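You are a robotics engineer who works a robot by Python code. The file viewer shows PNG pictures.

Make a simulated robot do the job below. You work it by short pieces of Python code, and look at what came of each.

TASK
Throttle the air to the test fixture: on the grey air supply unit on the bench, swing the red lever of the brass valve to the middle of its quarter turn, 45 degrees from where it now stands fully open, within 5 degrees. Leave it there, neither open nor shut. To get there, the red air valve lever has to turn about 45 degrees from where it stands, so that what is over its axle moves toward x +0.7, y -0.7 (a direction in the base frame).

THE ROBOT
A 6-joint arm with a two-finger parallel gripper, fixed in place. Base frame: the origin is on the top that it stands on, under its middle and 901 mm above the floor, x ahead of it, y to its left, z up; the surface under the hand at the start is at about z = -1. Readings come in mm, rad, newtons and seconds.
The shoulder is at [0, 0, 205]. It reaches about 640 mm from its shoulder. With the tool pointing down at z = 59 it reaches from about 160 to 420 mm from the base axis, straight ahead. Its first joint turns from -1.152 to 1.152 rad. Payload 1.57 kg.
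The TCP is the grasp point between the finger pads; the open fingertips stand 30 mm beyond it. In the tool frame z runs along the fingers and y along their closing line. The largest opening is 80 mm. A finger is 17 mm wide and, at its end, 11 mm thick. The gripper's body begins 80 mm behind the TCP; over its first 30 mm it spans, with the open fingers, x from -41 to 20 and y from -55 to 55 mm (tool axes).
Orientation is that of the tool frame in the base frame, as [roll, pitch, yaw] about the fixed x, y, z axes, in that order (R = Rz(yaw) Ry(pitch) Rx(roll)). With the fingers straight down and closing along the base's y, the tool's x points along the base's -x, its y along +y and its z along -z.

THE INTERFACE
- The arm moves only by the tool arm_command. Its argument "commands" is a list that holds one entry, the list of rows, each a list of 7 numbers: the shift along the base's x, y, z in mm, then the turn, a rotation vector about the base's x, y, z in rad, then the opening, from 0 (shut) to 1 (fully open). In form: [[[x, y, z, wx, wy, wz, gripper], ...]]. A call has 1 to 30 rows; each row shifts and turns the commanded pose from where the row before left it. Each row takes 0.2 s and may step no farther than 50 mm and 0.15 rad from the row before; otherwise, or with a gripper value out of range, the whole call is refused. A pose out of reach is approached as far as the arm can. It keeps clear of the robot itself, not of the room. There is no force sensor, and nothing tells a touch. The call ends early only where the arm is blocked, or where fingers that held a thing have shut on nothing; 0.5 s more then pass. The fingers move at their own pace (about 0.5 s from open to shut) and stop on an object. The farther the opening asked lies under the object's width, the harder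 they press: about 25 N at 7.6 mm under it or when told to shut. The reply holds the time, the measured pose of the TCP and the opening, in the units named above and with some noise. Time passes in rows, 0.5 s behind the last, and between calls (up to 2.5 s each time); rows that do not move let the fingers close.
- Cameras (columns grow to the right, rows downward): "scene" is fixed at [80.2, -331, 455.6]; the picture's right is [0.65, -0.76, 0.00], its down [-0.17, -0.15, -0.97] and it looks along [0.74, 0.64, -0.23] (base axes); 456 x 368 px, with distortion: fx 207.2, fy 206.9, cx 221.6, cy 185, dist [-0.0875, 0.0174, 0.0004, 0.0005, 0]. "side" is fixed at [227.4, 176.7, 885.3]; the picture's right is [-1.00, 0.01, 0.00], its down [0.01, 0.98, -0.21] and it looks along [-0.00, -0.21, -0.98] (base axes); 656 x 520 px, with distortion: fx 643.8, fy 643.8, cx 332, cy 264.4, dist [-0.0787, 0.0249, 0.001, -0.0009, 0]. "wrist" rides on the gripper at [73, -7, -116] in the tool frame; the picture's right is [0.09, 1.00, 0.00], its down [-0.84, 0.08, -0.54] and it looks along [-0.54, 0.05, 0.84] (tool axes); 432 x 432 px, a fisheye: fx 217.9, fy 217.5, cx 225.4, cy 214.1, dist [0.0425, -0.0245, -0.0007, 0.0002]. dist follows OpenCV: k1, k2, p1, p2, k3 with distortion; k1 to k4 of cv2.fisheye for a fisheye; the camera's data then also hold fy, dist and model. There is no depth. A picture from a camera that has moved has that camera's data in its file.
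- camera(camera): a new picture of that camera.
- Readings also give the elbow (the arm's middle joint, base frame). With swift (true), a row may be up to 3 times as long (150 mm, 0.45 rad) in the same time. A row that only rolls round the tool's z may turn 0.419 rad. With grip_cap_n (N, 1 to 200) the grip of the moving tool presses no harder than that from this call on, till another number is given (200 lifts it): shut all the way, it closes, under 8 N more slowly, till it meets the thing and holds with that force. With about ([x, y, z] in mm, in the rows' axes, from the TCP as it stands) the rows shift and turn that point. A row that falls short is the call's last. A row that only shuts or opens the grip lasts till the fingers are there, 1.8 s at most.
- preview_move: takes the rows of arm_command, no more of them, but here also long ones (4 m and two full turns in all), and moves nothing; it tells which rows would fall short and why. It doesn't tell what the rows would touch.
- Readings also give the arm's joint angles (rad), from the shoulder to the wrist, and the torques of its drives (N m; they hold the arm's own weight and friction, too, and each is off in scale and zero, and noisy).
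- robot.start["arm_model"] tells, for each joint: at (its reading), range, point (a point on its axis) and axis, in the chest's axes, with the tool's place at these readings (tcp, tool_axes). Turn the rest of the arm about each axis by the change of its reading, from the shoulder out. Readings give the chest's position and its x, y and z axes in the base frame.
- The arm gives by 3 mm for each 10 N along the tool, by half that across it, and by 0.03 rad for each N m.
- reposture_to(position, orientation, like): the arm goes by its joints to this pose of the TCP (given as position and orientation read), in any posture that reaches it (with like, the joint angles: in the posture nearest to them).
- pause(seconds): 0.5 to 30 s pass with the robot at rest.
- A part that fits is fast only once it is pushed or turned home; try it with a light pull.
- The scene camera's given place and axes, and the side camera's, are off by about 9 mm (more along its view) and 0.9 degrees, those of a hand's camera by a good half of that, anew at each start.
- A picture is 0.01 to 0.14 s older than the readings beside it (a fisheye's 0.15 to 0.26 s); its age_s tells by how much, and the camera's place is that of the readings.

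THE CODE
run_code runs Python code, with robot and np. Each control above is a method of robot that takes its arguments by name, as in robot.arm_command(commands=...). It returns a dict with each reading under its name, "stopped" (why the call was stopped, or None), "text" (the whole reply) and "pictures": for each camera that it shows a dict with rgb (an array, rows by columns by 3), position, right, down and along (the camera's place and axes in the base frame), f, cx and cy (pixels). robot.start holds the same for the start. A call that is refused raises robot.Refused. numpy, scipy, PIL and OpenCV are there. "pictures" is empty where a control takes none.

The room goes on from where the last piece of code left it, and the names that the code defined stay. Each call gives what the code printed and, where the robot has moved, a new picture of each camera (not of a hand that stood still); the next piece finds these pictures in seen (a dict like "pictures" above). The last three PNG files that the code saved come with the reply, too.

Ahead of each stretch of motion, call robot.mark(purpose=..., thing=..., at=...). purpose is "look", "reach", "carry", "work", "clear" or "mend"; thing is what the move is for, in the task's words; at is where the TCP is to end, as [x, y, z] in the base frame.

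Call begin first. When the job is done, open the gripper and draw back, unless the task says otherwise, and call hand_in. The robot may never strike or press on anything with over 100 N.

Request:
begin()

```text
The code runs in /workdir/runs/start0.
clock: 0.0
position: [203.6, -106.5, 275.8]
orientation: [-3.141, 0.001, 3.141]
finger_gap: 80.1
joint angles: [0.305, 0.073, 0.0, 1.3, -0.002, 1.765, -0.304]
joint torques: [0.09, -3.36, 0.02, -2.31, -0.36, 0.0, 0.01]
elbow: [39.6, -9.8, 428.0]
chest position: [0.3, -0.6, 204.2]
chest axes: [[1.0, 0.0, 0.0], [0.0, 1.0, 0.0], [0.0, 0.0, 1.0]]
at 0 s; pictures: scene, wrist, side
```

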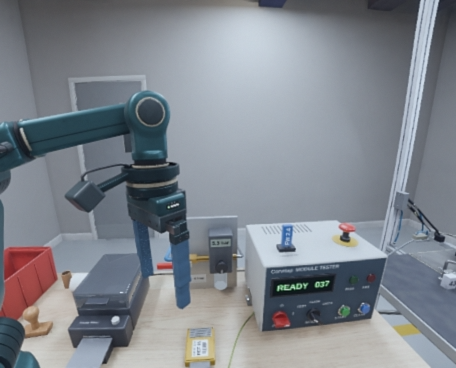

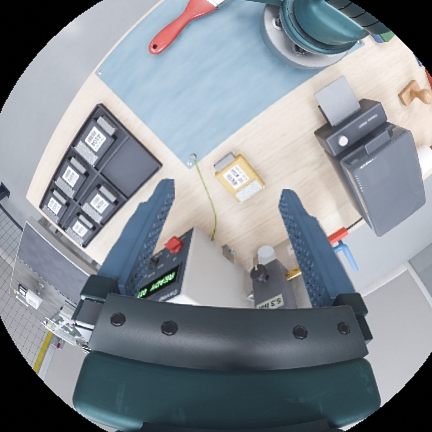

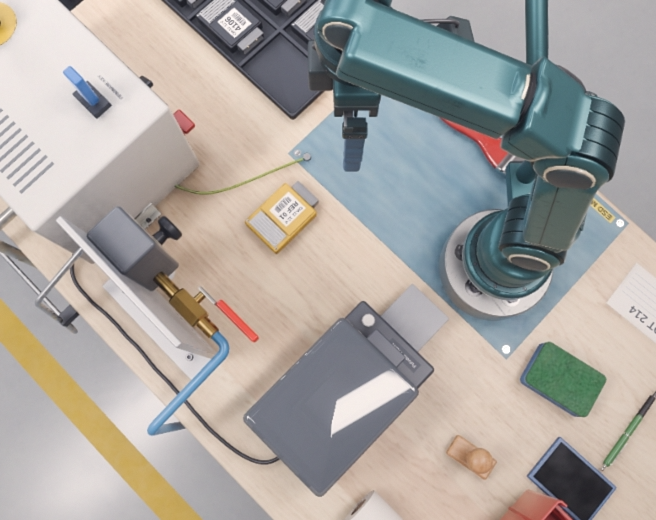

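```python
import cv2
from PIL import Image
print(robot.start['text'])
print(robot.start['arm_model'])
P=robot.start['pictures']
for k,v in P.items():
    print(k,{a:b for a,b in v.items() if a!='rgb'})
def crop(pic,box,s,name):
    im=Image.fromarray(pic['rgb'].astype(np.uint8)).crop(box)
    im=im.resize((im.width*s,im.height*s),Image.BICUBIC); im.save(name)
crop(P['side'],(120,230,290,400),6,'a.png')
crop(P['scene'],(120,200,260,310),7,'b.png')
crop(P['wrist'],(240,190,380,320),7,'c.png')
```

```text
clock: 0.0
position: [203.6, -106.5, 275.8]
orientation: [-3.141, 0.001, 3.141]
finger_gap: 80.1
joint angles: [0.305, 0.073, 0.0, 1.3, -0.002, 1.765, -0.304]
joint torques: [0.09, -3.36, 0.02, -2.31, -0.36, 0.0, 0.01]
elbow: [39.6, -9.8, 428.0]
chest position: [0.3, -0.6, 204.2]
chest axes: [[1.0, 0.0, 0.0], [0.0, 1.0, 0.0], [0.0, 0.0, 1.0]]
{'at': [0.30473, 0.074, 0.0, 1.30079, -0.0014, 1.764, -0.30316], 'range': [[-1.11701, 1.11701], [-1.46608, 2.05949], [0.0, 0.0], [0.03491, 2.56563], [-2.86234, 2.86234], [-2.00713, 2.00713], [-3.00197, 3.00197]], 'point': [[0.0, 0.0, -105.0], [0.0, 0.0, 0.0], [4.8, -1.5, 67.9], [38.3, -12.1, 224.5], [91.8, -28.9, 259.5], [202.6, -106.1, 285.1], [202.7, -106.2, 226.1]], 'axis': [[0.0, 0.0, -1.0], [0.3, 0.9539, 0.0], [0.0, 0.0, 0.0], [0.3, 0.9539, 0.0], [0.9357, -0.2943, 0.1947], [0.3003, 0.9538, -0.0014], [0.0021, -0.0021, -1.0]], 'slides': [False, False, False, False, False, False, False], 'tcp': [203.1, -106.6, 71.1], 'tool_axes': [[-1.0, 0.0018, -0.0021], [0.0018, 1.0, -0.0021], [0.0021, -0.0021, -1.0]]}
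scene {'position': array([  80.2, -331. ,  455.6]), 'right': array([ 0.6526, -0.7577,  0.    ]), 'down': array([-0.1748, -0.1506, -0.973 ]), 'along': array([ 0.7372,  0.635 , -0.2307]), 'f': 207.2, 'cx': 221.6, 'cy': 185.0, 'fy': 206.9, 'dist': array([-0.0875,  0.0174,  0.0004,  0.0005,  0.    ]), 'model': 'radial', 'age_s': 0.016}
wrist {'position': array([ 129.5, -113.6,  392.5]), 'right': array([-0.0903,  0.9959, -0.0011]), 'down': array([0.8358, 0.0763, 0.5438]), 'along': array([ 0.5417,  0.0482, -0.8392]), 'f': 217.9, 'cx': 225.4, 'cy': 214.1, 'fy': 217.5, 'dist': array([ 0.0425, -0.0245, -0.0007,  0.0002]), 'model': 'fisheye', 'age_s': 0.197}
side {'position': array([227.4, 176.7, 885.3]), 'right': array([-0.9999,  0.0104,  0.    ]), 'down': array([ 0.0102,  0.9786, -0.2054]), 'along': array([-0.0021, -0.2054, -0.9787]), 'f': 643.8, 'cx': 332.0, 'cy': 264.4, 'fy': 643.8, 'dist': array([-0.0787,  0.0249,  0.001 , -0.0009,  0.    ]), 'model': 'radial', 'age_s': 0.037}
at 0 s; pictures: a.png, b.png, c.png
```

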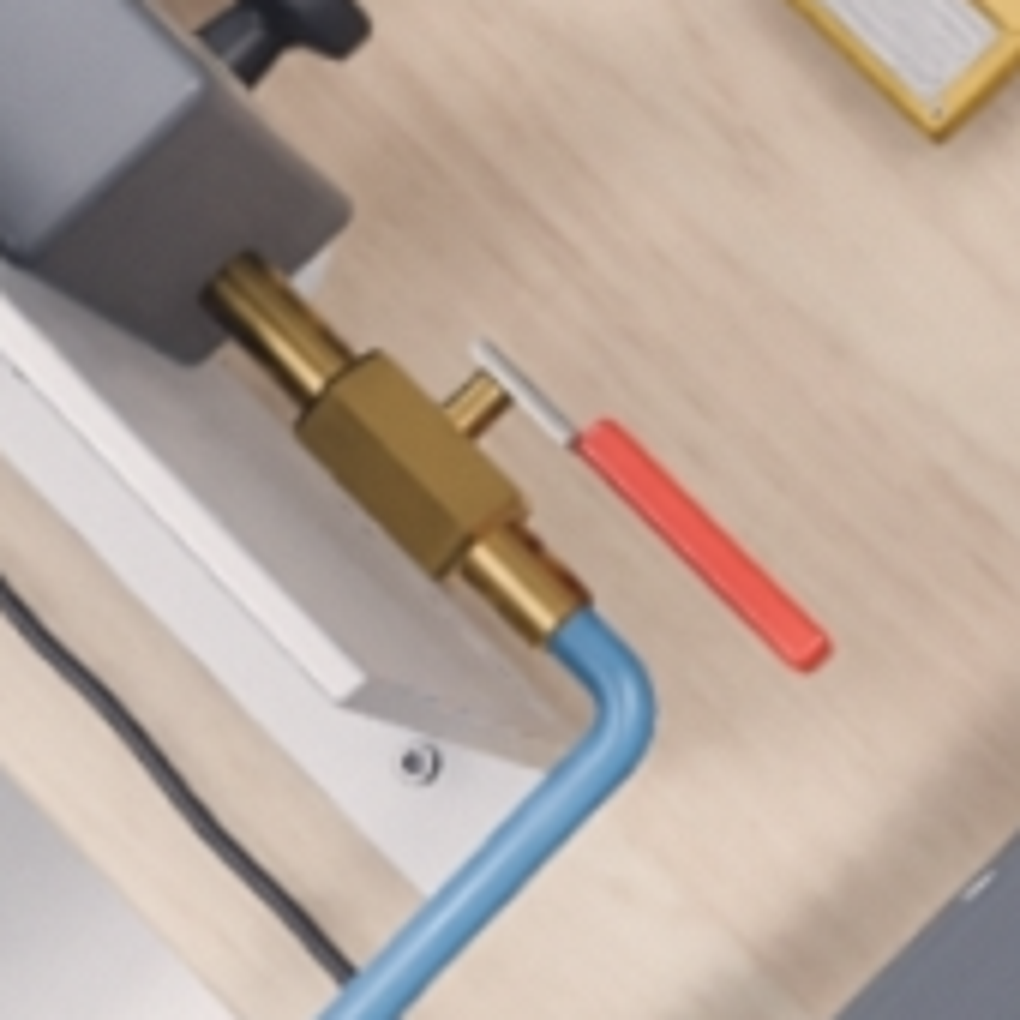

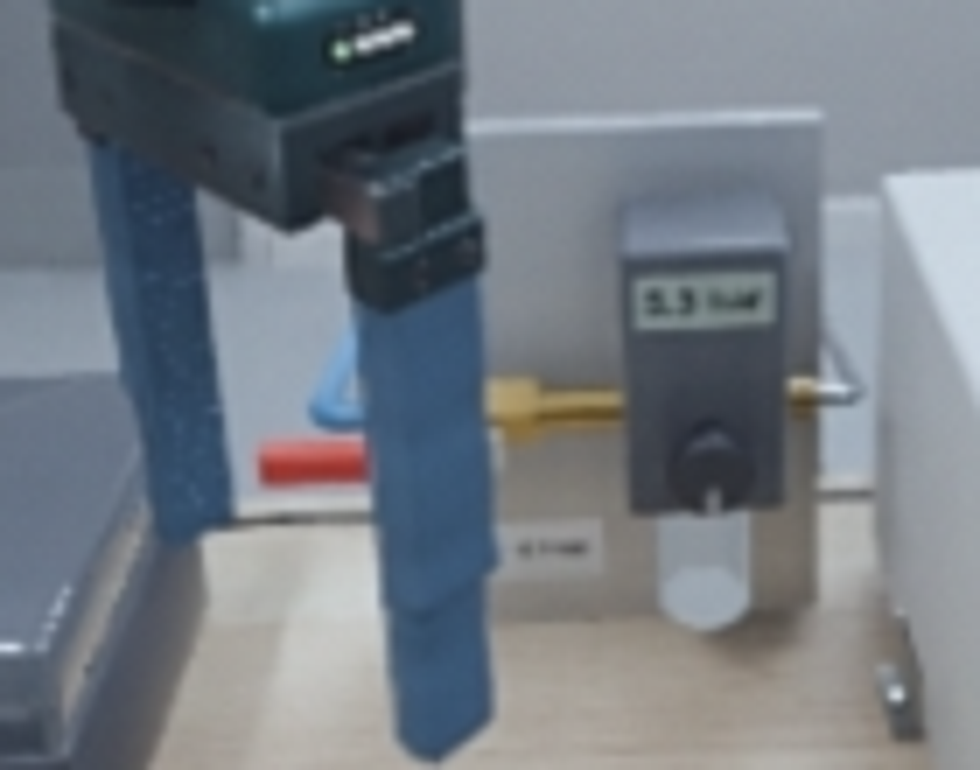

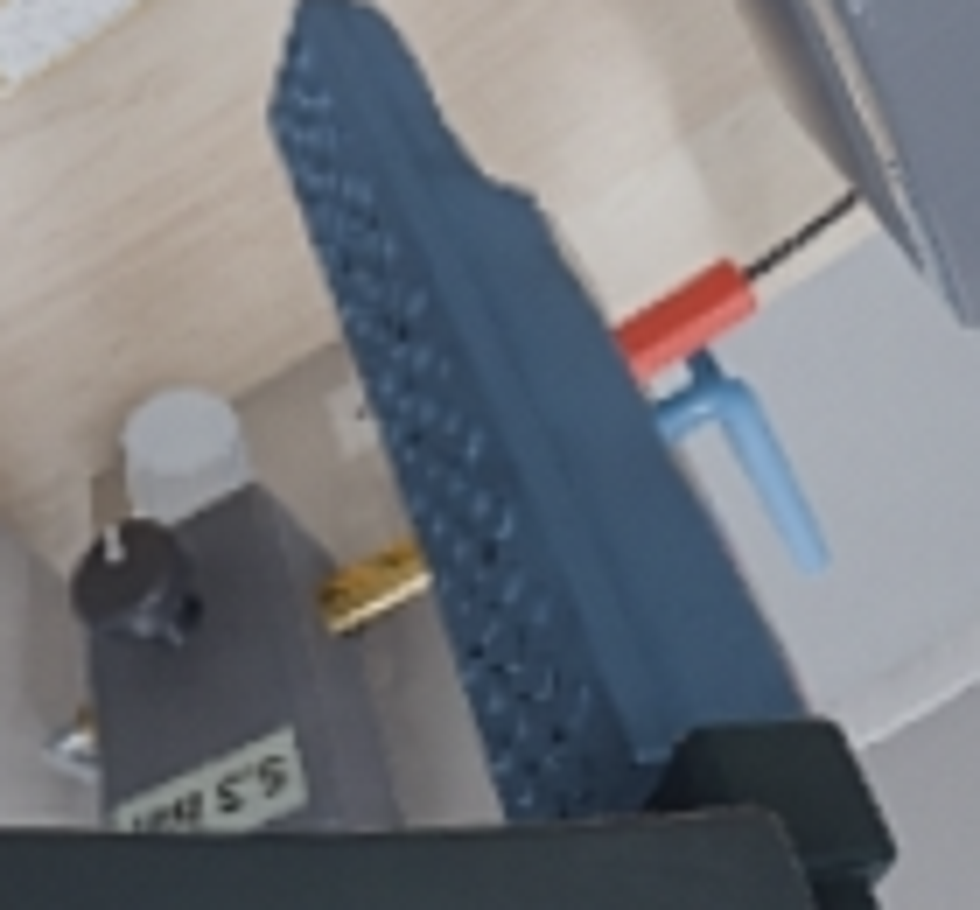

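```python
def K(p): return np.array([[p['f'],0,p['cx']],[0,p['fy'],p['cy']],[0,0,1.]])
def Rm(p): return np.stack([p['right'],p['down'],p['along']],1)
def ray(p,uv):
    a=np.array(uv,float).reshape(1,1,2)
    if p['model']=='fisheye': n=cv2.fisheye.undistortPoints(a,K(p),np.array(p['dist']).reshape(4,1))
    else: n=cv2.undistortPoints(a,K(p),np.array(p['dist']))
    d=Rm(p)@np.array([*n.ravel(),1]); return np.array(p['position'],float),d/np.linalg.norm(d)
def proj(p,X):
    X=np.atleast_2d(np.array(X,float)); c=((X-p['position'])@Rm(p)).reshape(-1,1,3)
    if p['model']=='fisheye': u,_=cv2.fisheye.projectPoints(c,np.zeros(3),np.zeros(3),K(p),np.array(p['dist']).reshape(4,1))
    else: u,_=cv2.projectPoints(c,np.zeros(3),np.zeros(3),K(p),np.array(p['dist']))
    return u.reshape(-1,2)
def tri(obs):
    A=np.zeros((3,3));b=np.zeros(3)
    for p,uv in obs:
        o,d=ray(p,uv);M=np.eye(3)-np.outer(d,d);A+=M;b+=M@o
    X=np.linalg.solve(A,b)
    return X.round(1),[ (proj(p,X)[0]-uv).round(1) for p,uv in obs]
def atz(p,uv,z):
    o,d=ray(p,uv);return o+d*(z-o[2])/d[2]
sd=lambda x,y:(120+(x+.5)/6-.5,230+(y+.5)/6-.5)
sc=lambda x,y:(120+(x+.5)/7-.5,200+(y+.5)/7-.5)
wr=lambda x,y:(240+(x+.5)/7-.5,190+(y+.5)/7-.5)
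S,C,W=P['side'],P['scene'],P['wrist']
print('tip',tri([(S,sd(818,658)),(C,sc(260,463)),(W,wr(742,285))]))
print('tip',tri([(S,sd(818,658)),(C,sc(260,463))]))
print('tip',tri([(S,sd(818,658)),(W,wr(742,285))]))
print('pipe at reg',tri([(S,sd(228,280)),(C,sc(622,405)),(W,wr(330,605))]))
print('reg top front corner',tri([(S,sd(203,85)),(C,sc(622,255))]))
print('panel top corner',tri([(S,(59.5,217)),(C,sc(822,115))]))
print('ESD snap',tri([(S,(305,157.5)),(W,(193.5,157))]))
crop(S,(0,130,480,520),2,'a.png')
crop(C,(40,180,290,368),4,'b.png')
crop(W,(130,50,432,330),3,'c.png')
```

```text
tip (array([318.7, 106. , 126.1]), [array([-2. , -0.4]), array([-2.2,  0.7]), array([-1.5,  1.4])])
tip (array([320. , 104.9, 126.5]), [array([-3.2, -1.4]), array([-1.6,  0.6])])
tip (array([315.7, 106.9, 126.7]), [array([0.4, 0.3]), array([-0.3,  0.3])])
pipe at reg (array([437.3,  29.9, 125.2]), [array([-0.7,  0.3]), array([-1.4,  1.2]), array([-1.2,  2. ])])
reg top front corner (array([421.3,   8.6, 207.6]), [array([-1. , -0.7]), array([-0.5,  0.2])])
panel top corner (array([513.2, -13.3, 240.3]), [array([-0.5, -0.4]), array([-0.2,  0.1])])
ESD snap (array([ 260.9, -163.7,    6.8]), [array([1.4, 1.7]), array([-1.3,  1.1])])
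at 0 s; pictures: a.png, b.png, c.png
```

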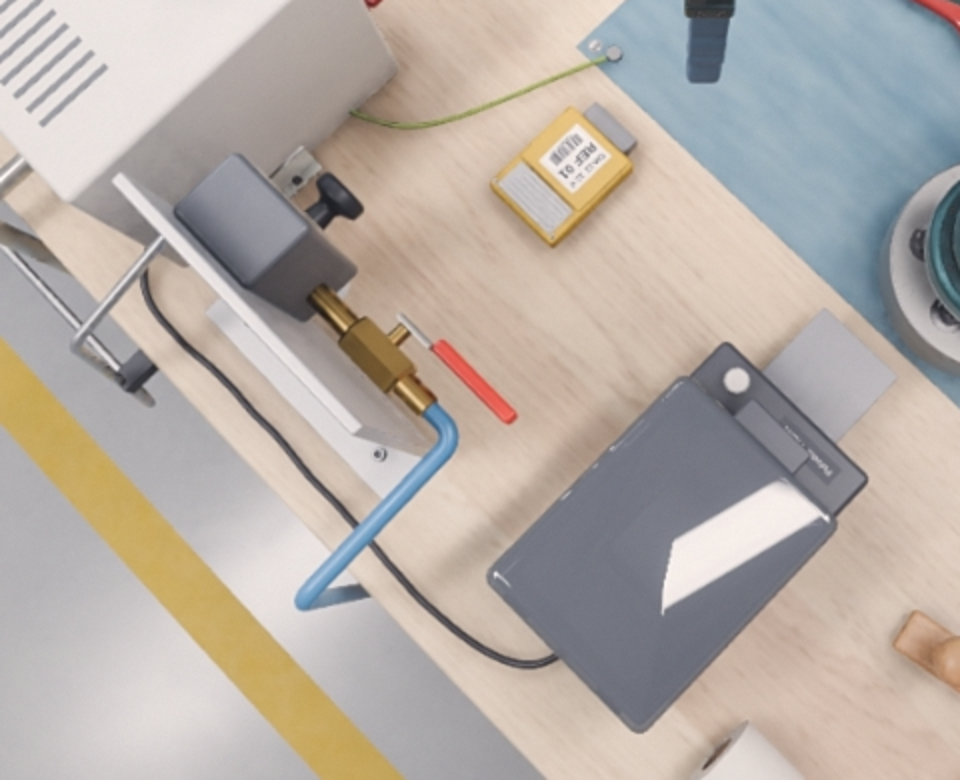

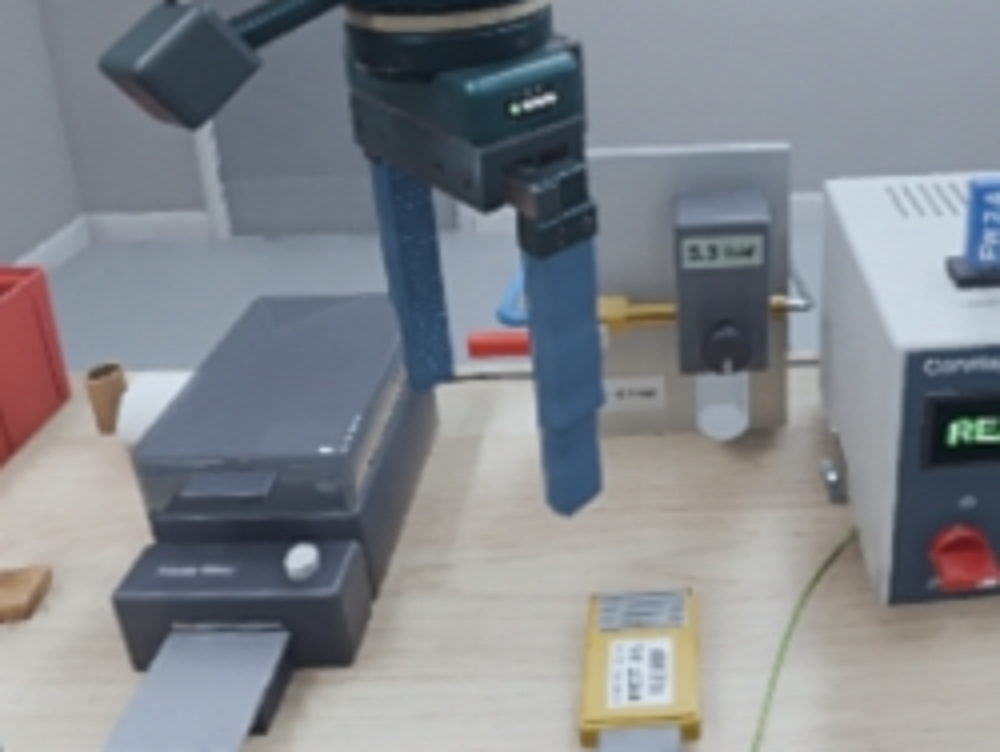

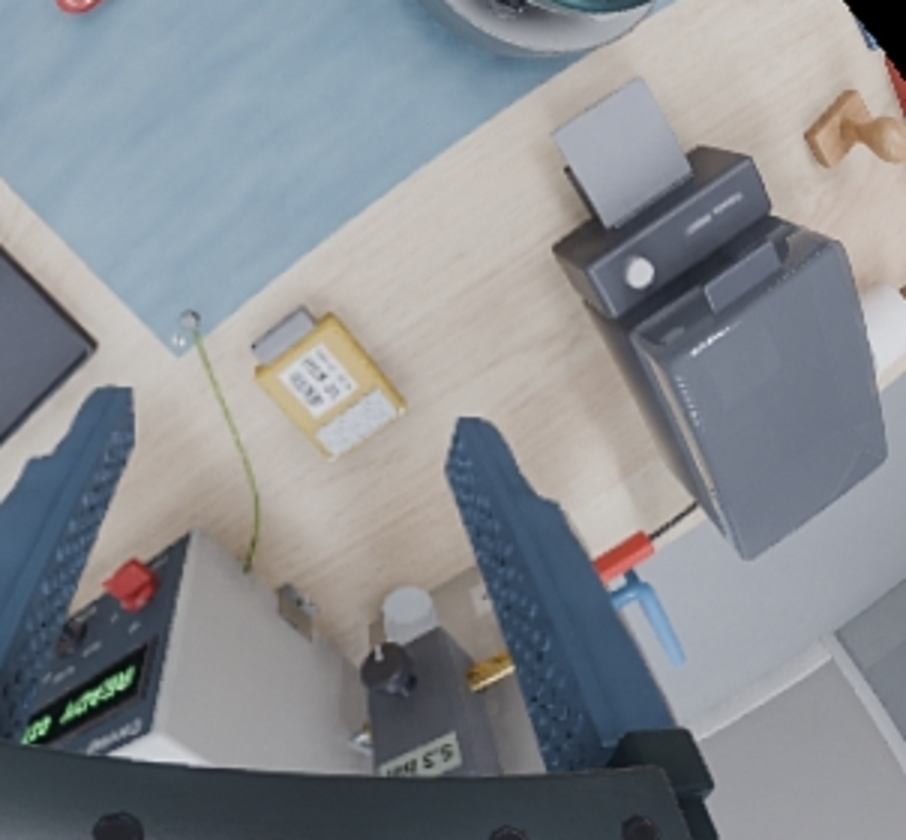

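```python
z=125
for n,uv in dict(tip=(818,658),red0=(592,432),axle=(503,373),back=(478,345),stem0=(457,424),stem1=(495,385),v0=(335,390),v1=(485,535),p0=(228,280),p1=(562,622),hose=(630,700)).items():
    print(n,atz(S,sd(*uv),z).round(1))
print('panel top',atz(S,(59.5,217),240),atz(S,sd(352,690),240))
s2=lambda x,y:((x+.5)/2-.5,130+(y+.5)/2-.5)
c2=lambda x,y:(40+(x+.5)/4-.5,180+(y+.5)/4-.5)
w2=lambda x,y:(130+(x+.5)/3-.5,50+(y+.5)/3-.5)
print('printer back corner',tri([(S,s2(489,577)),(W,w2(746,558))]))
print('printer back corner2',tri([(S,s2(640,731)),(W,w2(886,457)),(C,c2(256,298))]))
print('printer front corner',tri([(S,s2(684,380)),(W,w2(668,358)),(C,c2(350,452))]))
print('printer button',tri([(S,s2(737,380)),(W,w2(640,273)),(C,c2(302,556))]))
print('knob',tri([(S,s2(345,192)),(W,w2(384,664)),(C,c2(727,348))]))
print('yellow',tri([(S,s2(552,241)),(W,w2(404,411)),(C,c2(590,594))]))
print('yellow',tri([(S,s2(492,184)),(W,w2(331,459)),(C,c2(694,589))]))
print('tester foot',tri([(S,s2(398,68)),(W,w2(191,531)),(C,c2(888,604))]))
```

```text
tip [316.5 106.4 125. ]
red0 [362.1  61.1 125. ]
axle [380.3  49.  125. ]
back [385.5  43.3 125. ]
stem0 [389.2  59.2 125. ]
stem1 [381.8  51.4 125. ]
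v0 [414.   52.1 125. ]
v1 [382.9  81.5 125. ]
p0 [436.6  29.5 125. ]
p1 [367.1  98.9 125. ]
hose [353.4 114.3 125. ]
panel top [512.71902603 -12.92195772 240.        ] [381.00940076 121.78120467 240.        ]
printer back corner (array([329.1, 198. , 119. ]), [array([0.5, 0.3]), array([-0.2,  0.3])])
printer back corner2 (array([245.5, 283.9, 119.7]), [array([-2.7, -0.6]), array([-1.8,  1.3]), array([-2.9,  0.1])])
printer front corner (array([218.5,  81.8, 115.1]), [array([-3.1, -1. ]), array([-2.2,  4.1]), array([-5.1,  1.9])])
printer button (array([184.1,  77.4,  71.6]), [array([-3. , -0.6]), array([-1.9,  2.3]), array([-4.4,  1.2])])
knob (array([420.7, -31.4, 131.2]), [array([-0.8,  0.3]), array([-1.2,  2.8]), array([-1.7,  1.8])])
yellow (array([304.3, -25.5,  22.9]), [array([-1.2, -0.3]), array([-0.9,  2.1]), array([-2.3,  1.7])])
yellow (array([346.8, -67.3,  20.3]), [array([-1.2, -0.3]), array([-1.1,  2.8]), array([-2.5,  2.3])])
tester foot (array([ 417.4, -158. ,   14.3]), [array([-1.3, -1.3]), array([0. , 1.9]), array([-1.7,  2.3])])
at 0 s; pictures: none, as the robot has not moved
```

```python
from scipy.spatial.transform import Rotation as Rot, Slerp
from scipy.optimize import least_squares
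am=robot.start['arm_model']; chest=np.array([0,0,204.7])
def fk(q,pts=False):
    R=np.eye(3);t=np.zeros(3);out=[]
    for i in range(7):
        ax=np.array(am['axis'][i]);p=np.array(am['point'][i])
        out.append(R@p+t+chest)
        if np.linalg.norm(ax)<.5: continue
        Ri=Rot.from_rotvec(ax/np.linalg.norm(ax)*(q[i]-am['at'][i])).as_matrix()
        t=t+R@(p-Ri@p);R=R@Ri
    r=(R@np.array(am['tcp'])+t+chest,R@np.array(am['tool_axes']).T)
    return r+(out,) if pts else r
def ik(p,R,q0):
    idx=[0,1,3,4,5,6]
    def f(x):
        q=np.zeros(7);q[idx]=x;a,b=fk(q)
        return np.r_[a-p,200*Rot.from_matrix(b@R.T).as_rotvec()]
    s=least_squares(f,np.array(q0)[idx]);q=np.zeros(7);q[idx]=s.x;return q,np.abs(s.fun).max()
ang=np.radians(134.6)
u=np.array([np.cos(ang),np.sin(ang),0]); ez=np.array([0,0,1.]); n=np.cross(ez,u)
print(u,n)
A=np.array([378.,46.,125.])  # axle in the red grip's plane
Rg=np.stack([-u,-ez,-n],1);print(np.linalg.det(Rg))
p0=np.array(robot.start['position']);R0=Rot.from_euler('xyz',robot.start['orientation'])
ppre=A+62*u+65*n
print(ppre)
N=20
rv=(Rot.from_matrix(Rg)*R0.inv()).as_rotvec();print(rv,np.linalg.norm(rv))
q=np.array(robot.start['joint angles']) if 'joint angles' in robot.start else np.array(am['at'])
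for i in range(1,N+1):
    s=i/N;p=p0+(ppre-p0)*s;R=(Rot.from_rotvec(rv*s)*R0).as_matrix()
    q,e=ik(p,R,q);w=fk(q,True)[2][5]
    print(i,q.round(2),round(e,2),'tip',(p+30*R[:,2]).round(),'cam',(p+R@[73,-7,-116]).round(),'wrist',w.round())
rows=[[*((ppre-p0)/N),*(rv/N),0.6] for i in range(N)]
print(robot.preview_move(commands=[rows])['text'])
print(robot.start.keys())
```

```text
[-0.70215305  0.71202605  0.        ] [-0.71202605 -0.70215305  0.        ]
1.0
[288.18481772  44.50566641 125.        ]
[-0.73539889 -1.75410131  1.75557741] 2.5883846239172916
1 [ 0.26 -0.03  0.    1.46 -0.01  1.61 -0.35] 0.0 tip [ 211. -100.  238.] cam [ 126. -109.  378.] wrist [188. -92. 481.]
2 [ 0.21 -0.12  0.    1.62 -0.02  1.45 -0.39] 0.0 tip [217. -93. 231.] cam [ 121. -105.  363.] wrist [173. -79. 471.]
3 [ 0.17 -0.22  0.    1.77 -0.03  1.3  -0.43] 0.0 tip [224. -86. 224.] cam [ 118. -102.  348.] wrist [158. -68. 458.]
4 [ 0.13 -0.3   0.    1.92 -0.04  1.15 -0.47] 0.0 tip [231. -79. 218.] cam [ 117. -100.  332.] wrist [143. -59. 444.]
5 [ 0.09 -0.38  0.    2.06 -0.05  0.99 -0.52] 0.0 tip [238. -71. 211.] cam [116. -99. 316.] wrist [129. -52. 429.]
6 [ 0.06 -0.45  0.    2.19 -0.05  0.84 -0.57] 0.0 tip [245. -63. 205.] cam [117. -98. 300.] wrist [115. -47. 411.]
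7 [ 0.03 -0.51  0.    2.32 -0.05  0.67 -0.64] 0.0 tip [251. -55. 199.] cam [119. -98. 284.] wrist [103. -44. 393.]
8 [ 0.02 -0.55  0.    2.44 -0.01  0.51 -0.74] 0.0 tip [258. -47. 193.] cam [122. -98. 268.] wrist [ 92. -42. 373.]
9 [ 0.03 -0.56  0.    2.53  0.11  0.34 -0.95] 0.0 tip [264. -38. 188.] cam [127. -99. 253.] wrist [ 83. -42. 352.]
10 [ 0.17 -0.52  0.    2.52  0.7   0.3  -1.7 ] 0.0 tip [270. -29. 182.] cam [ 133. -100.  238.] wrist [ 76. -44. 330.]
11 [ 0.48 -0.43  0.    2.54  1.35  0.52 -2.61] 0.0 tip [275. -20. 177.] cam [ 141. -101.  223.] wrist [ 71. -47. 308.]
12 [ 0.67 -0.3   0.    2.61  1.63  0.74 -3.14] 0.0 tip [280. -11. 171.] cam [ 150. -102.  209.] wrist [ 69. -52. 286.]
13 [ 0.79 -0.12  0.    2.68  1.77  0.94 -3.55] 0.0 tip [285.  -1. 166.] cam [ 160. -103.  196.] wrist [ 69. -57. 263.]
14 [ 0.85  0.1   0.    2.71  1.84  1.12 -3.91] 0.0 tip [290.   8. 160.] cam [ 172. -103.  184.] wrist [ 71. -64. 241.]
15 [ 0.86  0.32  0.    2.69  1.86  1.27 -4.19] 0.0 tip [294.  18. 155.] cam [ 184. -102.  173.] wrist [ 76. -71. 219.]
16 [ 0.85  0.51  0.    2.64  1.84  1.37 -4.4 ] 0.0 tip [298.  27. 149.] cam [ 198. -101.  162.] wrist [ 83. -78. 198.]
17 [ 0.82  0.66  0.    2.56  1.8   1.45 -4.55] 0.0 tip [301.  37. 143.] cam [ 212. -100.  153.] wrist [ 93. -85. 178.]
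18 [ 0.78  0.78  0.    2.47  1.76  1.5  -4.65] 0.0 tip [304.  47. 137.] cam [226. -97. 145.] wrist [105. -93. 159.]
19 [ 0.73  0.88  0.    2.36  1.72  1.54 -4.72] 0.0 tip [307.  56. 131.] cam [242. -93. 138.] wrist [ 119. -100.  141.]
20 [ 0.69  0.95  0.    2.24  1.68  1.58 -4.76] 0.0 tip [310.  66. 125.] cam [257. -89. 132.] wrist [ 136. -106.  125.]
would fall short: row 12, 13, 14, 15, 16, 17, 18, 19, 20 (row 12: joint 3 at its end (1 is at the shoulder); short by 7.0 mm and 0.07 rad; another posture of the arm reaches the last pose)
dict_keys(['stopped', 'text', 'clock', 'position', 'orientation', 'finger_gap', 'joint angles', 'joint torques', 'elbow', 'chest position', 'chest axes', 'pictures', 'arm_model'])
at 0 s; pictures: scene, wrist, side
```

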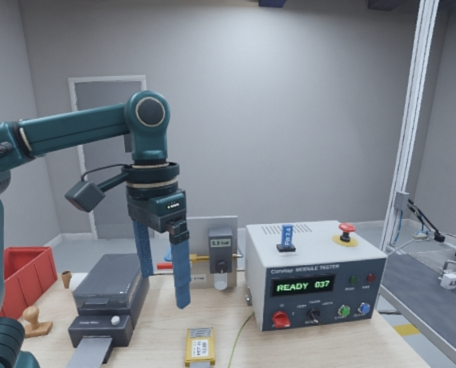

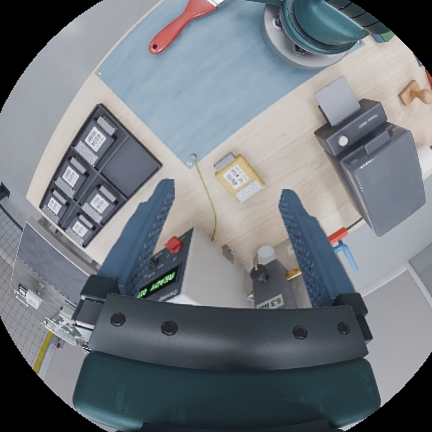

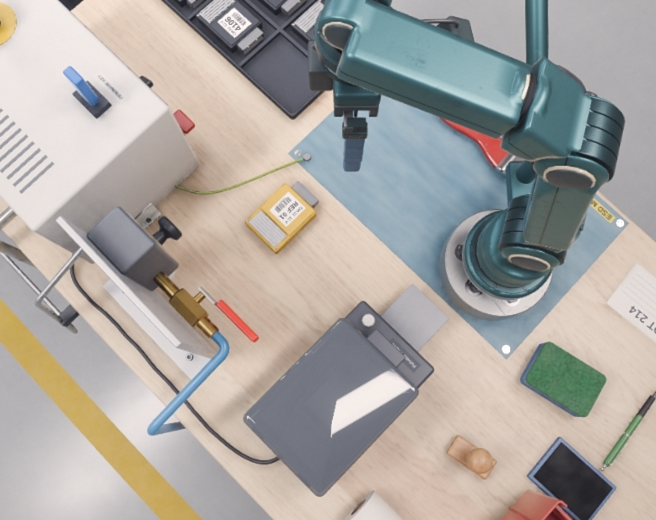

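```python
q0=np.array(robot.start['joint angles'])
for side in (-1,1):
  for tilt in (0,15,30):
    t=np.radians(tilt)
    zt=-n*np.cos(t)-ez*np.sin(t); xt=side*u; Rt=np.stack([xt,np.cross(zt,xt),zt],1)
    g=A+62*u
    q=np.array([.69,.95,0,2.24,1.5,1.58,1.52 if side<0 else -1.6])
    print('side',side,'tilt',tilt)
    for nm,d,th in (('pre',65,0),('grasp',17,0),('end',17,45),('out',65,45)):
        Rr=Rot.from_rotvec(-n*np.radians(th)).as_matrix()
        p=A+Rr@(g-zt*d-A);R=Rr@Rt
        q,e=ik(p,R,q);w=fk(q,True)[2]
        print('  ',nm,q.round(2),round(e,2),'cam',(p+R@[73,-7,-116]).round(),'wrist',w[5].round())
q1,_=ik(ppre,Rg,[.69,.95,0,2.24,1.68,1.58,1.52])
Rp=fk(q0)[1]
for s in np.linspace(0,1,11):
    p,R,w=fk(q0+(q1-q0)*s,True)
    print(round(s,1),p.round(),'z',R[:,2].round(2),'cam',(p+R@[73,-7,-116]).round(),'wrist',w[5].round(),np.linalg.norm(Rot.from_matrix(R@Rp.T).as_rotvec()).round(2));Rp=R
```

```text
side -1 tilt 0
   pre [0.69 0.95 0.   2.24 1.68 1.58 1.52] 0.0 cam [257. -89. 132.] wrist [ 136. -106.  125.]
   grasp [0.47 0.95 0.   2.19 1.89 1.57 1.58] 0.0 cam [291. -55. 132.] wrist [170. -72. 125.]
   end [0.49 0.72 0.   2.17 1.86 1.5  2.6 ] 0.0 cam [292. -56. 122.] wrist [183. -85. 169.]
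   out [0.69 0.71 0.   2.22 1.67 1.55 2.57] 0.0 cam [258. -90. 122.] wrist [ 149. -119.  169.]
side -1 tilt 15
   pre [0.63 0.54 0.   2.32 1.66 1.27 1.86] 0.0 cam [263. -83. 179.] wrist [143. -99. 197.]
   grasp [0.42 0.62 0.   2.25 1.86 1.22 1.83] 0.0 cam [296. -51. 166.] wrist [176. -67. 185.]
   end [0.47 0.6  0.   1.93 1.58 1.34 3.  ] 0.0 cam [314. -69. 146.] wrist [ 218. -110.  211.]
   out [0.64 0.56 0.   1.94 1.43 1.44 3.02] 0.0 cam [ 287. -108.  155.] wrist [ 191. -148.  220.]
side -1 tilt 30
   pre [0.43 0.2  0.   2.23 1.46 0.95 2.41] 0.0 cam [277. -69. 222.] wrist [162. -80. 264.]
   grasp [0.27 0.36 0.   2.17 1.66 0.86 2.29] 0.0 cam [306. -40. 198.] wrist [192. -50. 240.]
   end [0.39 0.59 0.   1.64 1.29 1.35 3.38] 0.0 cam [340. -74. 169.] wrist [ 262. -121.  250.]
   out [0.54 0.56 0.   1.6  1.2  1.48 3.41] 0.0 cam [ 322. -116.  186.] wrist [ 244. -163.  267.]
side 1 tilt 0
   pre [ 0.69  0.95  0.    2.24  1.68  1.58 -1.62] 0.0 cam [154.  15. 118.] wrist [ 136. -106.  125.]
   grasp [ 0.47  0.95  0.    2.19  1.89  1.57 -1.56] 0.0 cam [189.  49. 118.] wrist [170. -72. 125.]
   end [ 0.49  0.72  0.    2.17  1.86  1.5  -0.54] 0.0 cam [213.  24. 216.] wrist [183. -85. 169.]
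   out [ 0.69  0.71  0.    2.22  1.67  1.55 -0.57] 0.0 cam [179. -10. 216.] wrist [ 149. -119.  169.]
side 1 tilt 15
   pre [ 0.63  0.54  0.    2.32  1.66  1.27 -1.28] 0.0 cam [157.  18. 165.] wrist [143. -99. 197.]
   grasp [ 0.42  0.62  0.    2.25  1.86  1.22 -1.31] 0.0 cam [190.  51. 153.] wrist [176. -66. 185.]
   end [ 0.47  0.6   0.    1.93  1.58  1.34 -0.14] 0.0 cam [232.   9. 240.] wrist [ 218. -110.  211.]
   out [ 0.64  0.56  0.    1.94  1.43  1.44 -0.12] 0.0 cam [205. -30. 249.] wrist [ 191. -148.  220.]
side 1 tilt 30
   pre [ 0.43  0.2   0.    2.24  1.46  0.95 -0.73] 0.0 cam [169.  30. 209.] wrist [162. -79. 265.]
   grasp [ 0.27  0.36  0.    2.17  1.66  0.86 -0.85] 0.0 cam [199.  59. 185.] wrist [192. -50. 241.]
   end [0.39 0.59 0.   1.64 1.29 1.35 0.23] 0.0 cam [256.   0. 263.] wrist [ 262. -121.  251.]
   out [0.54 0.55 0.   1.6  1.2  1.48 0.27] 0.0 cam [239. -41. 280.] wrist [ 244. -163.  268.]
0.0 [ 203. -107.  276.] z [ 0. -0. -1.] cam [ 130. -113.  392.] wrist [ 202. -106.  490.] 0.0
0.1 [204. -78. 236.] z [-0.1   0.21 -0.97] cam [143. -95. 358.] wrist [ 224. -122.  445.] 0.31
0.2 [202. -48. 205.] z [-0.17  0.41 -0.89] cam [154. -75. 331.] wrist [ 237. -136.  397.] 0.33
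0.3 [200. -16. 184.] z [-0.19  0.61 -0.77] cam [167. -57. 311.] wrist [ 241. -146.  349.] 0.35
0.4 [201.  13. 172.] z [-0.17  0.77 -0.61] cam [183. -43. 296.] wrist [ 238. -152.  303.] 0.37
0.5 [207.  37. 166.] z [-0.1   0.89 -0.44] cam [203. -36. 282.] wrist [ 228. -154.  260.] 0.38
0.6 [219.  55. 163.] z [ 0.03  0.96 -0.27] cam [224. -37. 265.] wrist [ 213. -151.  221.] 0.39
0.7 [235.  64. 161.] z [ 0.19  0.97 -0.13] cam [244. -46. 242.] wrist [ 195. -144.  188.] 0.4
0.8 [254.  65. 155.] z [ 0.37  0.93 -0.03] cam [259. -60. 212.] wrist [ 175. -134.  161.] 0.41
0.9 [273.  58. 144.] z [0.55 0.83 0.02] cam [264. -75. 174.] wrist [ 155. -121.  140.] 0.41
1.0 [288.  45. 125.] z [ 0.71  0.7  -0.  ] cam [257. -89. 132.] wrist [ 136. -106.  125.] 0.42
at 0 s; pictures: none, as the robot has not moved
```

```python
loc=lambda X:np.array([(X-A)@u,(X-A)@n,X[2]]).round()
for nm,uv,z in [('lid front',s2(686,378),110),('lid back',s2(489,577),119),('low front',s2(726,342),66),('low front2',s2(868,479),66),('tray',s2(826,309),45),('tray0',s2(763,372),45),('button',s2(737,380),72)]:
    X=atz(S,uv,z);print(nm,X.round(),loc(X))
Rg=np.stack([u,ez,-n],1);print(np.linalg.det(Rg))
ppre=A+60*u+65*n
q1,_=ik(ppre,Rg,[.69,.95,0,2.24,1.68,1.58,-1.62])
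Rp=fk(q0)[1]
for s in np.linspace(0,1,11):
    p,R,w=fk(q0+(q1-q0)*s,True)
    print(round(s,1),p.round(),'z',R[:,2].round(2),'cam',loc(p+R@[73,-7,-116]),'tip',loc(p+30*R[:,2]),'wrist',w[5].round(),np.linalg.norm(Rot.from_matrix(R@Rp.T).as_rotvec()).round(2));Rp=R
rv=(Rot.from_matrix(Rg)*R0.inv()).as_rotvec();print(rv,np.linalg.norm(rv))
N=14
ctrl=np.array([295,-45,175.])
q=q0.copy();rows=[];pp=p0
for i in range(1,N+1):
    s=i/N;p=(1-s)**2*p0+2*s*(1-s)*ctrl+s*s*ppre;R=(Rot.from_rotvec(rv*s)*R0).as_matrix()
    q,e=ik(p,R,q);w=fk(q,True)[2][5]
    print(i,q.round(2),round(e,2),'tip',loc(p+30*R[:,2]),'cam',loc(p+R@[73,-7,-116]),(p+R@[73,-7,-116]).round(),'wrist',w.round())
    rows.append([*(p-pp),*(rv/N),1-0.35*s]);pp=p
print(robot.preview_move(commands=[rows])['text'])
```

```text
lid front [213.  81. 110.] [141.  92. 110.]
lid back [330. 198. 119.] [142. -72. 119.]
low front [187.  53.  66.] [139. 131.  66.]
low front2 [ 99. 141.  66.] [264. 132.  66.]
tray [119.  28.  45.] [169. 197.  45.]
tray0 [162.  70.  45.] [169. 137.  45.]
button [180.  78.  72.] [162. 118.  72.]
1.0
0.0 [ 203. -107.  276.] z [ 0. -0. -1.] cam [ 61. 289. 392.] tip [ 14. 232. 246.] wrist [ 202. -106.  490.] 0.0
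0.1 [204. -78. 236.] z [-0.09  0.21 -0.97] cam [ 48. 282. 353.] tip [ 40. 209. 207.] wrist [ 224. -122.  445.] 0.26
0.2 [202. -48. 206.] z [-0.16  0.41 -0.9 ] cam [ 44. 276. 313.] tip [ 69. 186. 179.] wrist [ 237. -136.  397.] 0.25
0.3 [201. -17. 184.] z [-0.19  0.61 -0.77] cam [ 47. 270. 273.] tip [ 97. 162. 161.] wrist [ 241. -147.  350.] 0.24
0.4 [202.  12. 172.] z [-0.17  0.77 -0.61] cam [ 57. 262. 237.] tip [120. 137. 153.] wrist [ 238. -153.  303.] 0.23
0.5 [208.  36. 166.] z [-0.09  0.89 -0.44] cam [ 72. 252. 206.] tip [133. 111. 153.] wrist [ 228. -154.  261.] 0.22
0.6 [220.  54. 163.] z [ 0.03  0.96 -0.28] cam [ 89. 240. 181.] tip [137.  86. 155.] wrist [ 214. -152.  222.] 0.22
0.7 [236.  63. 161.] z [ 0.19  0.97 -0.13] cam [105. 226. 161.] tip [129.  64. 157.] wrist [ 196. -145.  189.] 0.22
0.8 [255.  64. 155.] z [ 0.37  0.93 -0.03] cam [118. 210. 145.] tip [111.  47. 154.] wrist [ 176. -135.  162.] 0.22
0.9 [274.  57. 144.] z [0.55 0.83 0.01] cam [127. 195. 131.] tip [ 87.  37. 144.] wrist [ 156. -122.  141.] 0.21
1.0 [290.  43. 125.] z [0.71 0.7  0.  ] cam [133. 181. 118.] tip [ 60.  35. 125.] wrist [ 137. -107.  125.] 0.21
[ 1.48114755 -0.61922353 -0.61797838] 1.720213102763103
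1 [ 0.36  0.1   0.    1.33  0.12  1.71 -0.3 ] 0.0 tip [ 13. 213. 232.] cam [ 56. 283. 373.] [ 138. -113.  373.] wrist [ 206. -120.  474.]
2 [ 0.41  0.12  0.    1.37  0.23  1.64 -0.3 ] 0.0 tip [ 12. 195. 219.] cam [ 52. 278. 354.] [ 143. -112.  354.] wrist [ 207. -132.  456.]
3 [ 0.46  0.14  0.    1.43  0.34  1.57 -0.32] 0.0 tip [ 12. 178. 207.] cam [ 51. 273. 334.] [ 148. -109.  334.] wrist [ 206. -143.  436.]
4 [ 0.5   0.16  0.    1.5   0.46  1.5  -0.36] 0.0 tip [ 13. 161. 195.] cam [ 51. 267. 314.] [ 152. -106.  314.] wrist [ 204. -153.  414.]
5 [ 0.54  0.18  0.    1.57  0.58  1.44 -0.41] 0.0 tip [ 15. 145. 185.] cam [ 52. 261. 293.] [ 155. -100.  293.] wrist [ 200. -160.  390.]
6 [ 0.58  0.21  0.    1.65  0.7   1.38 -0.48] 0.0 tip [ 17. 129. 176.] cam [ 55. 255. 272.] [157. -94. 272.] wrist [ 195. -165.  364.]
7 [ 0.62  0.24  0.    1.74  0.83  1.33 -0.57] 0.0 tip [ 20. 115. 167.] cam [ 60. 248. 252.] [159. -86. 252.] wrist [ 189. -168.  337.]
8 [ 0.65  0.29  0.    1.82  0.96  1.3  -0.68] 0.0 tip [ 24. 101. 159.] cam [ 66. 241. 231.] [160. -76. 231.] wrist [ 183. -168.  308.]
9 [ 0.68  0.35  0.    1.91  1.1   1.28 -0.81] 0.0 tip [ 28.  88. 152.] cam [ 74. 233. 211.] [160. -65. 211.] wrist [ 176. -166.  278.]
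10 [ 0.7   0.42  0.    1.99  1.23  1.29 -0.96] 0.0 tip [ 33.  75. 145.] cam [ 83. 224. 191.] [160. -52. 191.] wrist [ 168. -160.  248.]
11 [ 0.72  0.52  0.    2.07  1.36  1.32 -1.11] 0.0 tip [ 39.  64. 139.] cam [ 94. 214. 171.] [160. -38. 171.] wrist [ 160. -151.  217.]
12 [ 0.72  0.64  0.    2.14  1.48  1.37 -1.28] 0.0 tip [ 45.  53. 134.] cam [105. 204. 153.] [159. -22. 153.] wrist [ 152. -140.  186.]
13 [ 0.72  0.78  0.    2.2   1.59  1.46 -1.45] 0.0 tip [ 52.  44. 129.] cam [119. 193. 135.] [157.  -5. 135.] wrist [ 145. -125.  155.]
14 [ 0.69  0.95  0.    2.23  1.68  1.57 -1.61] 0.0 tip [ 60.  35. 125.] cam [133. 181. 118.] [156.  14. 118.] wrist [ 137. -107.  125.]
every row is in reach
at 0 s; pictures: scene, wrist, side
```

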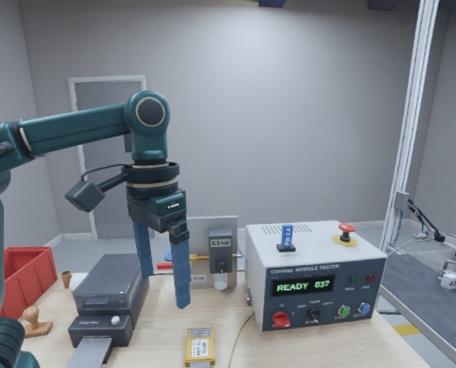

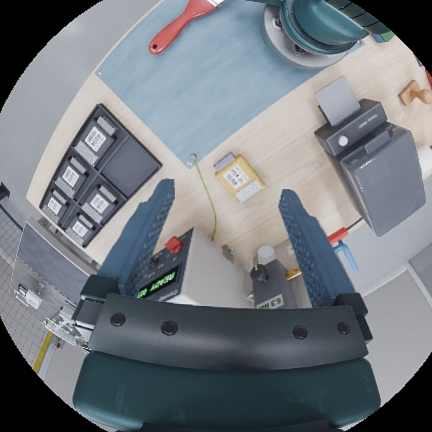

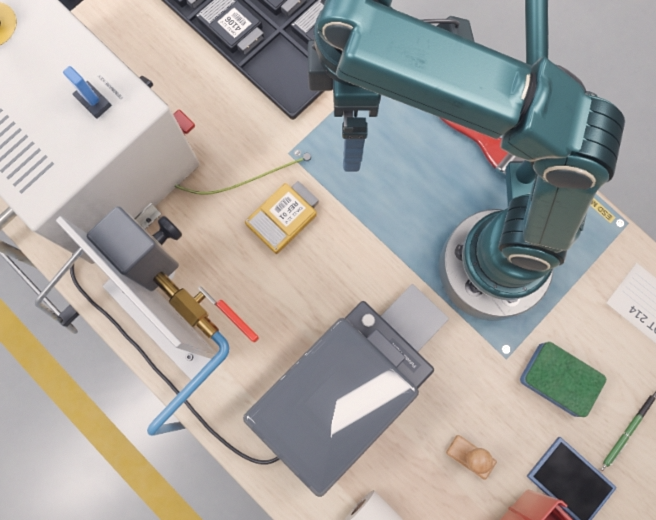

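```python
robot.mark(purpose="reach",thing="red lever of the brass valve",at=ppre.round(1).tolist())
r1=robot.arm_command(commands=[[list(map(float,r)) for r in rows]])
print(r1['text'])
pcmd=ppre.copy();Rcmd=Rg.copy()
```

```text
clock: 3.5
position: [291.4, 42.8, 124.6]
orientation: [1.576, -0.004, 2.349]
finger_gap: 52.2
joint angles: [0.688, 0.944, 0.0, 2.229, 1.676, 1.569, -1.599]
joint torques: [-0.23, -4.09, 0.06, 0.25, 0.03, 0.93, 0.01]
elbow: [152.6, -122.5, 316.8]
joints allow a turn about the tool's z of: [4.538, -1.396]
chest position: [0.3, -0.6, 204.2]
chest axes: [[1.0, 0.0, 0.0], [0.0, 1.0, 0.0], [0.0, 0.0, 1.0]]
at 3 s; pictures: scene, wrist, side
```

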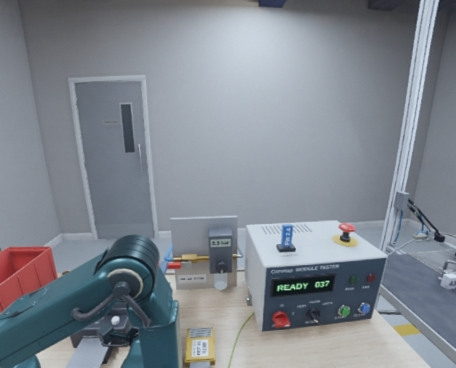

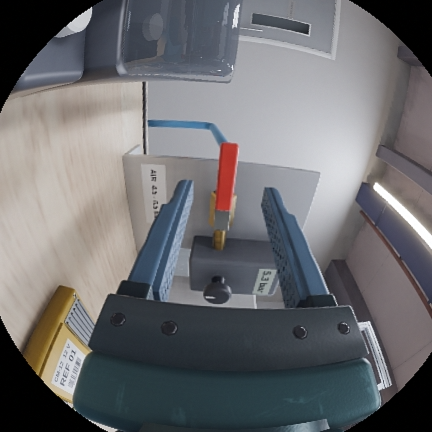

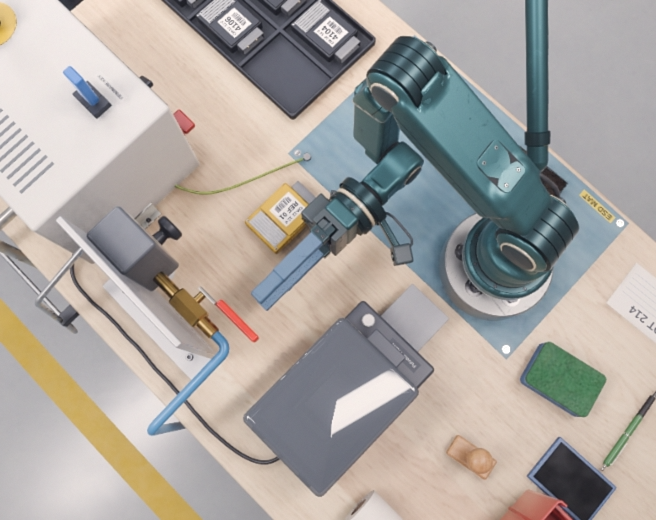

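```python
S1,C1,W1=seen['side'],seen['scene'],seen['wrist']
crop(S1,(160,230,330,370),6,'a.png')
crop(C1,(155,210,245,300),11,'b.png')
crop(W1,(165,130,295,260),8,'c.png')
p=np.array(r1['position']);R=Rot.from_euler('xyz',r1['orientation']).as_matrix()
for sg in (1,-1):
  for x in (-8.5,8.5):
    X=p+R@[x,sg*26.1,30];X2=p+R@[x,sg*37,30]
    print(sg,x,'side',((proj(S1,[X,X2])-[160,230]+.5)*6).round().tolist(),'wrist',((proj(W1,[X,X2])-[165,130]+.5)*8).round().tolist())
for r in (0,22,86):
    X=A+r*u
    print(r,((proj(S1,X)-[160,230]+.5)*6).round(),((proj(C1,X)-[155,210]+.5)*11).round(),((proj(W1,X)-[165,130]+.5)*8).round())
```

```text
1 -8.5 side [[554.0, 394.0], [546.0, 385.0]] wrist [[734.0, 594.0], [841.0, 603.0]]
1 8.5 side [[615.0, 456.0], [608.0, 447.0]] wrist [[763.0, 438.0], [875.0, 449.0]]
-1 -8.5 side [[586.0, 434.0], [592.0, 442.0]] wrist [[200.0, 551.0], [89.0, 543.0]]
-1 8.5 side [[643.0, 492.0], [649.0, 499.0]] wrist [[202.0, 390.0], [86.0, 382.0]]
0 [[275. 359.]] [[356. 622.]] [[444. 781.]]
22 [[350. 435.]] [[263. 624.]] [[458. 636.]]
86 [[572. 663.]] [[ -6. 630.]] [[507. 120.]]
at 3 s; pictures: a.png, b.png, c.png
```

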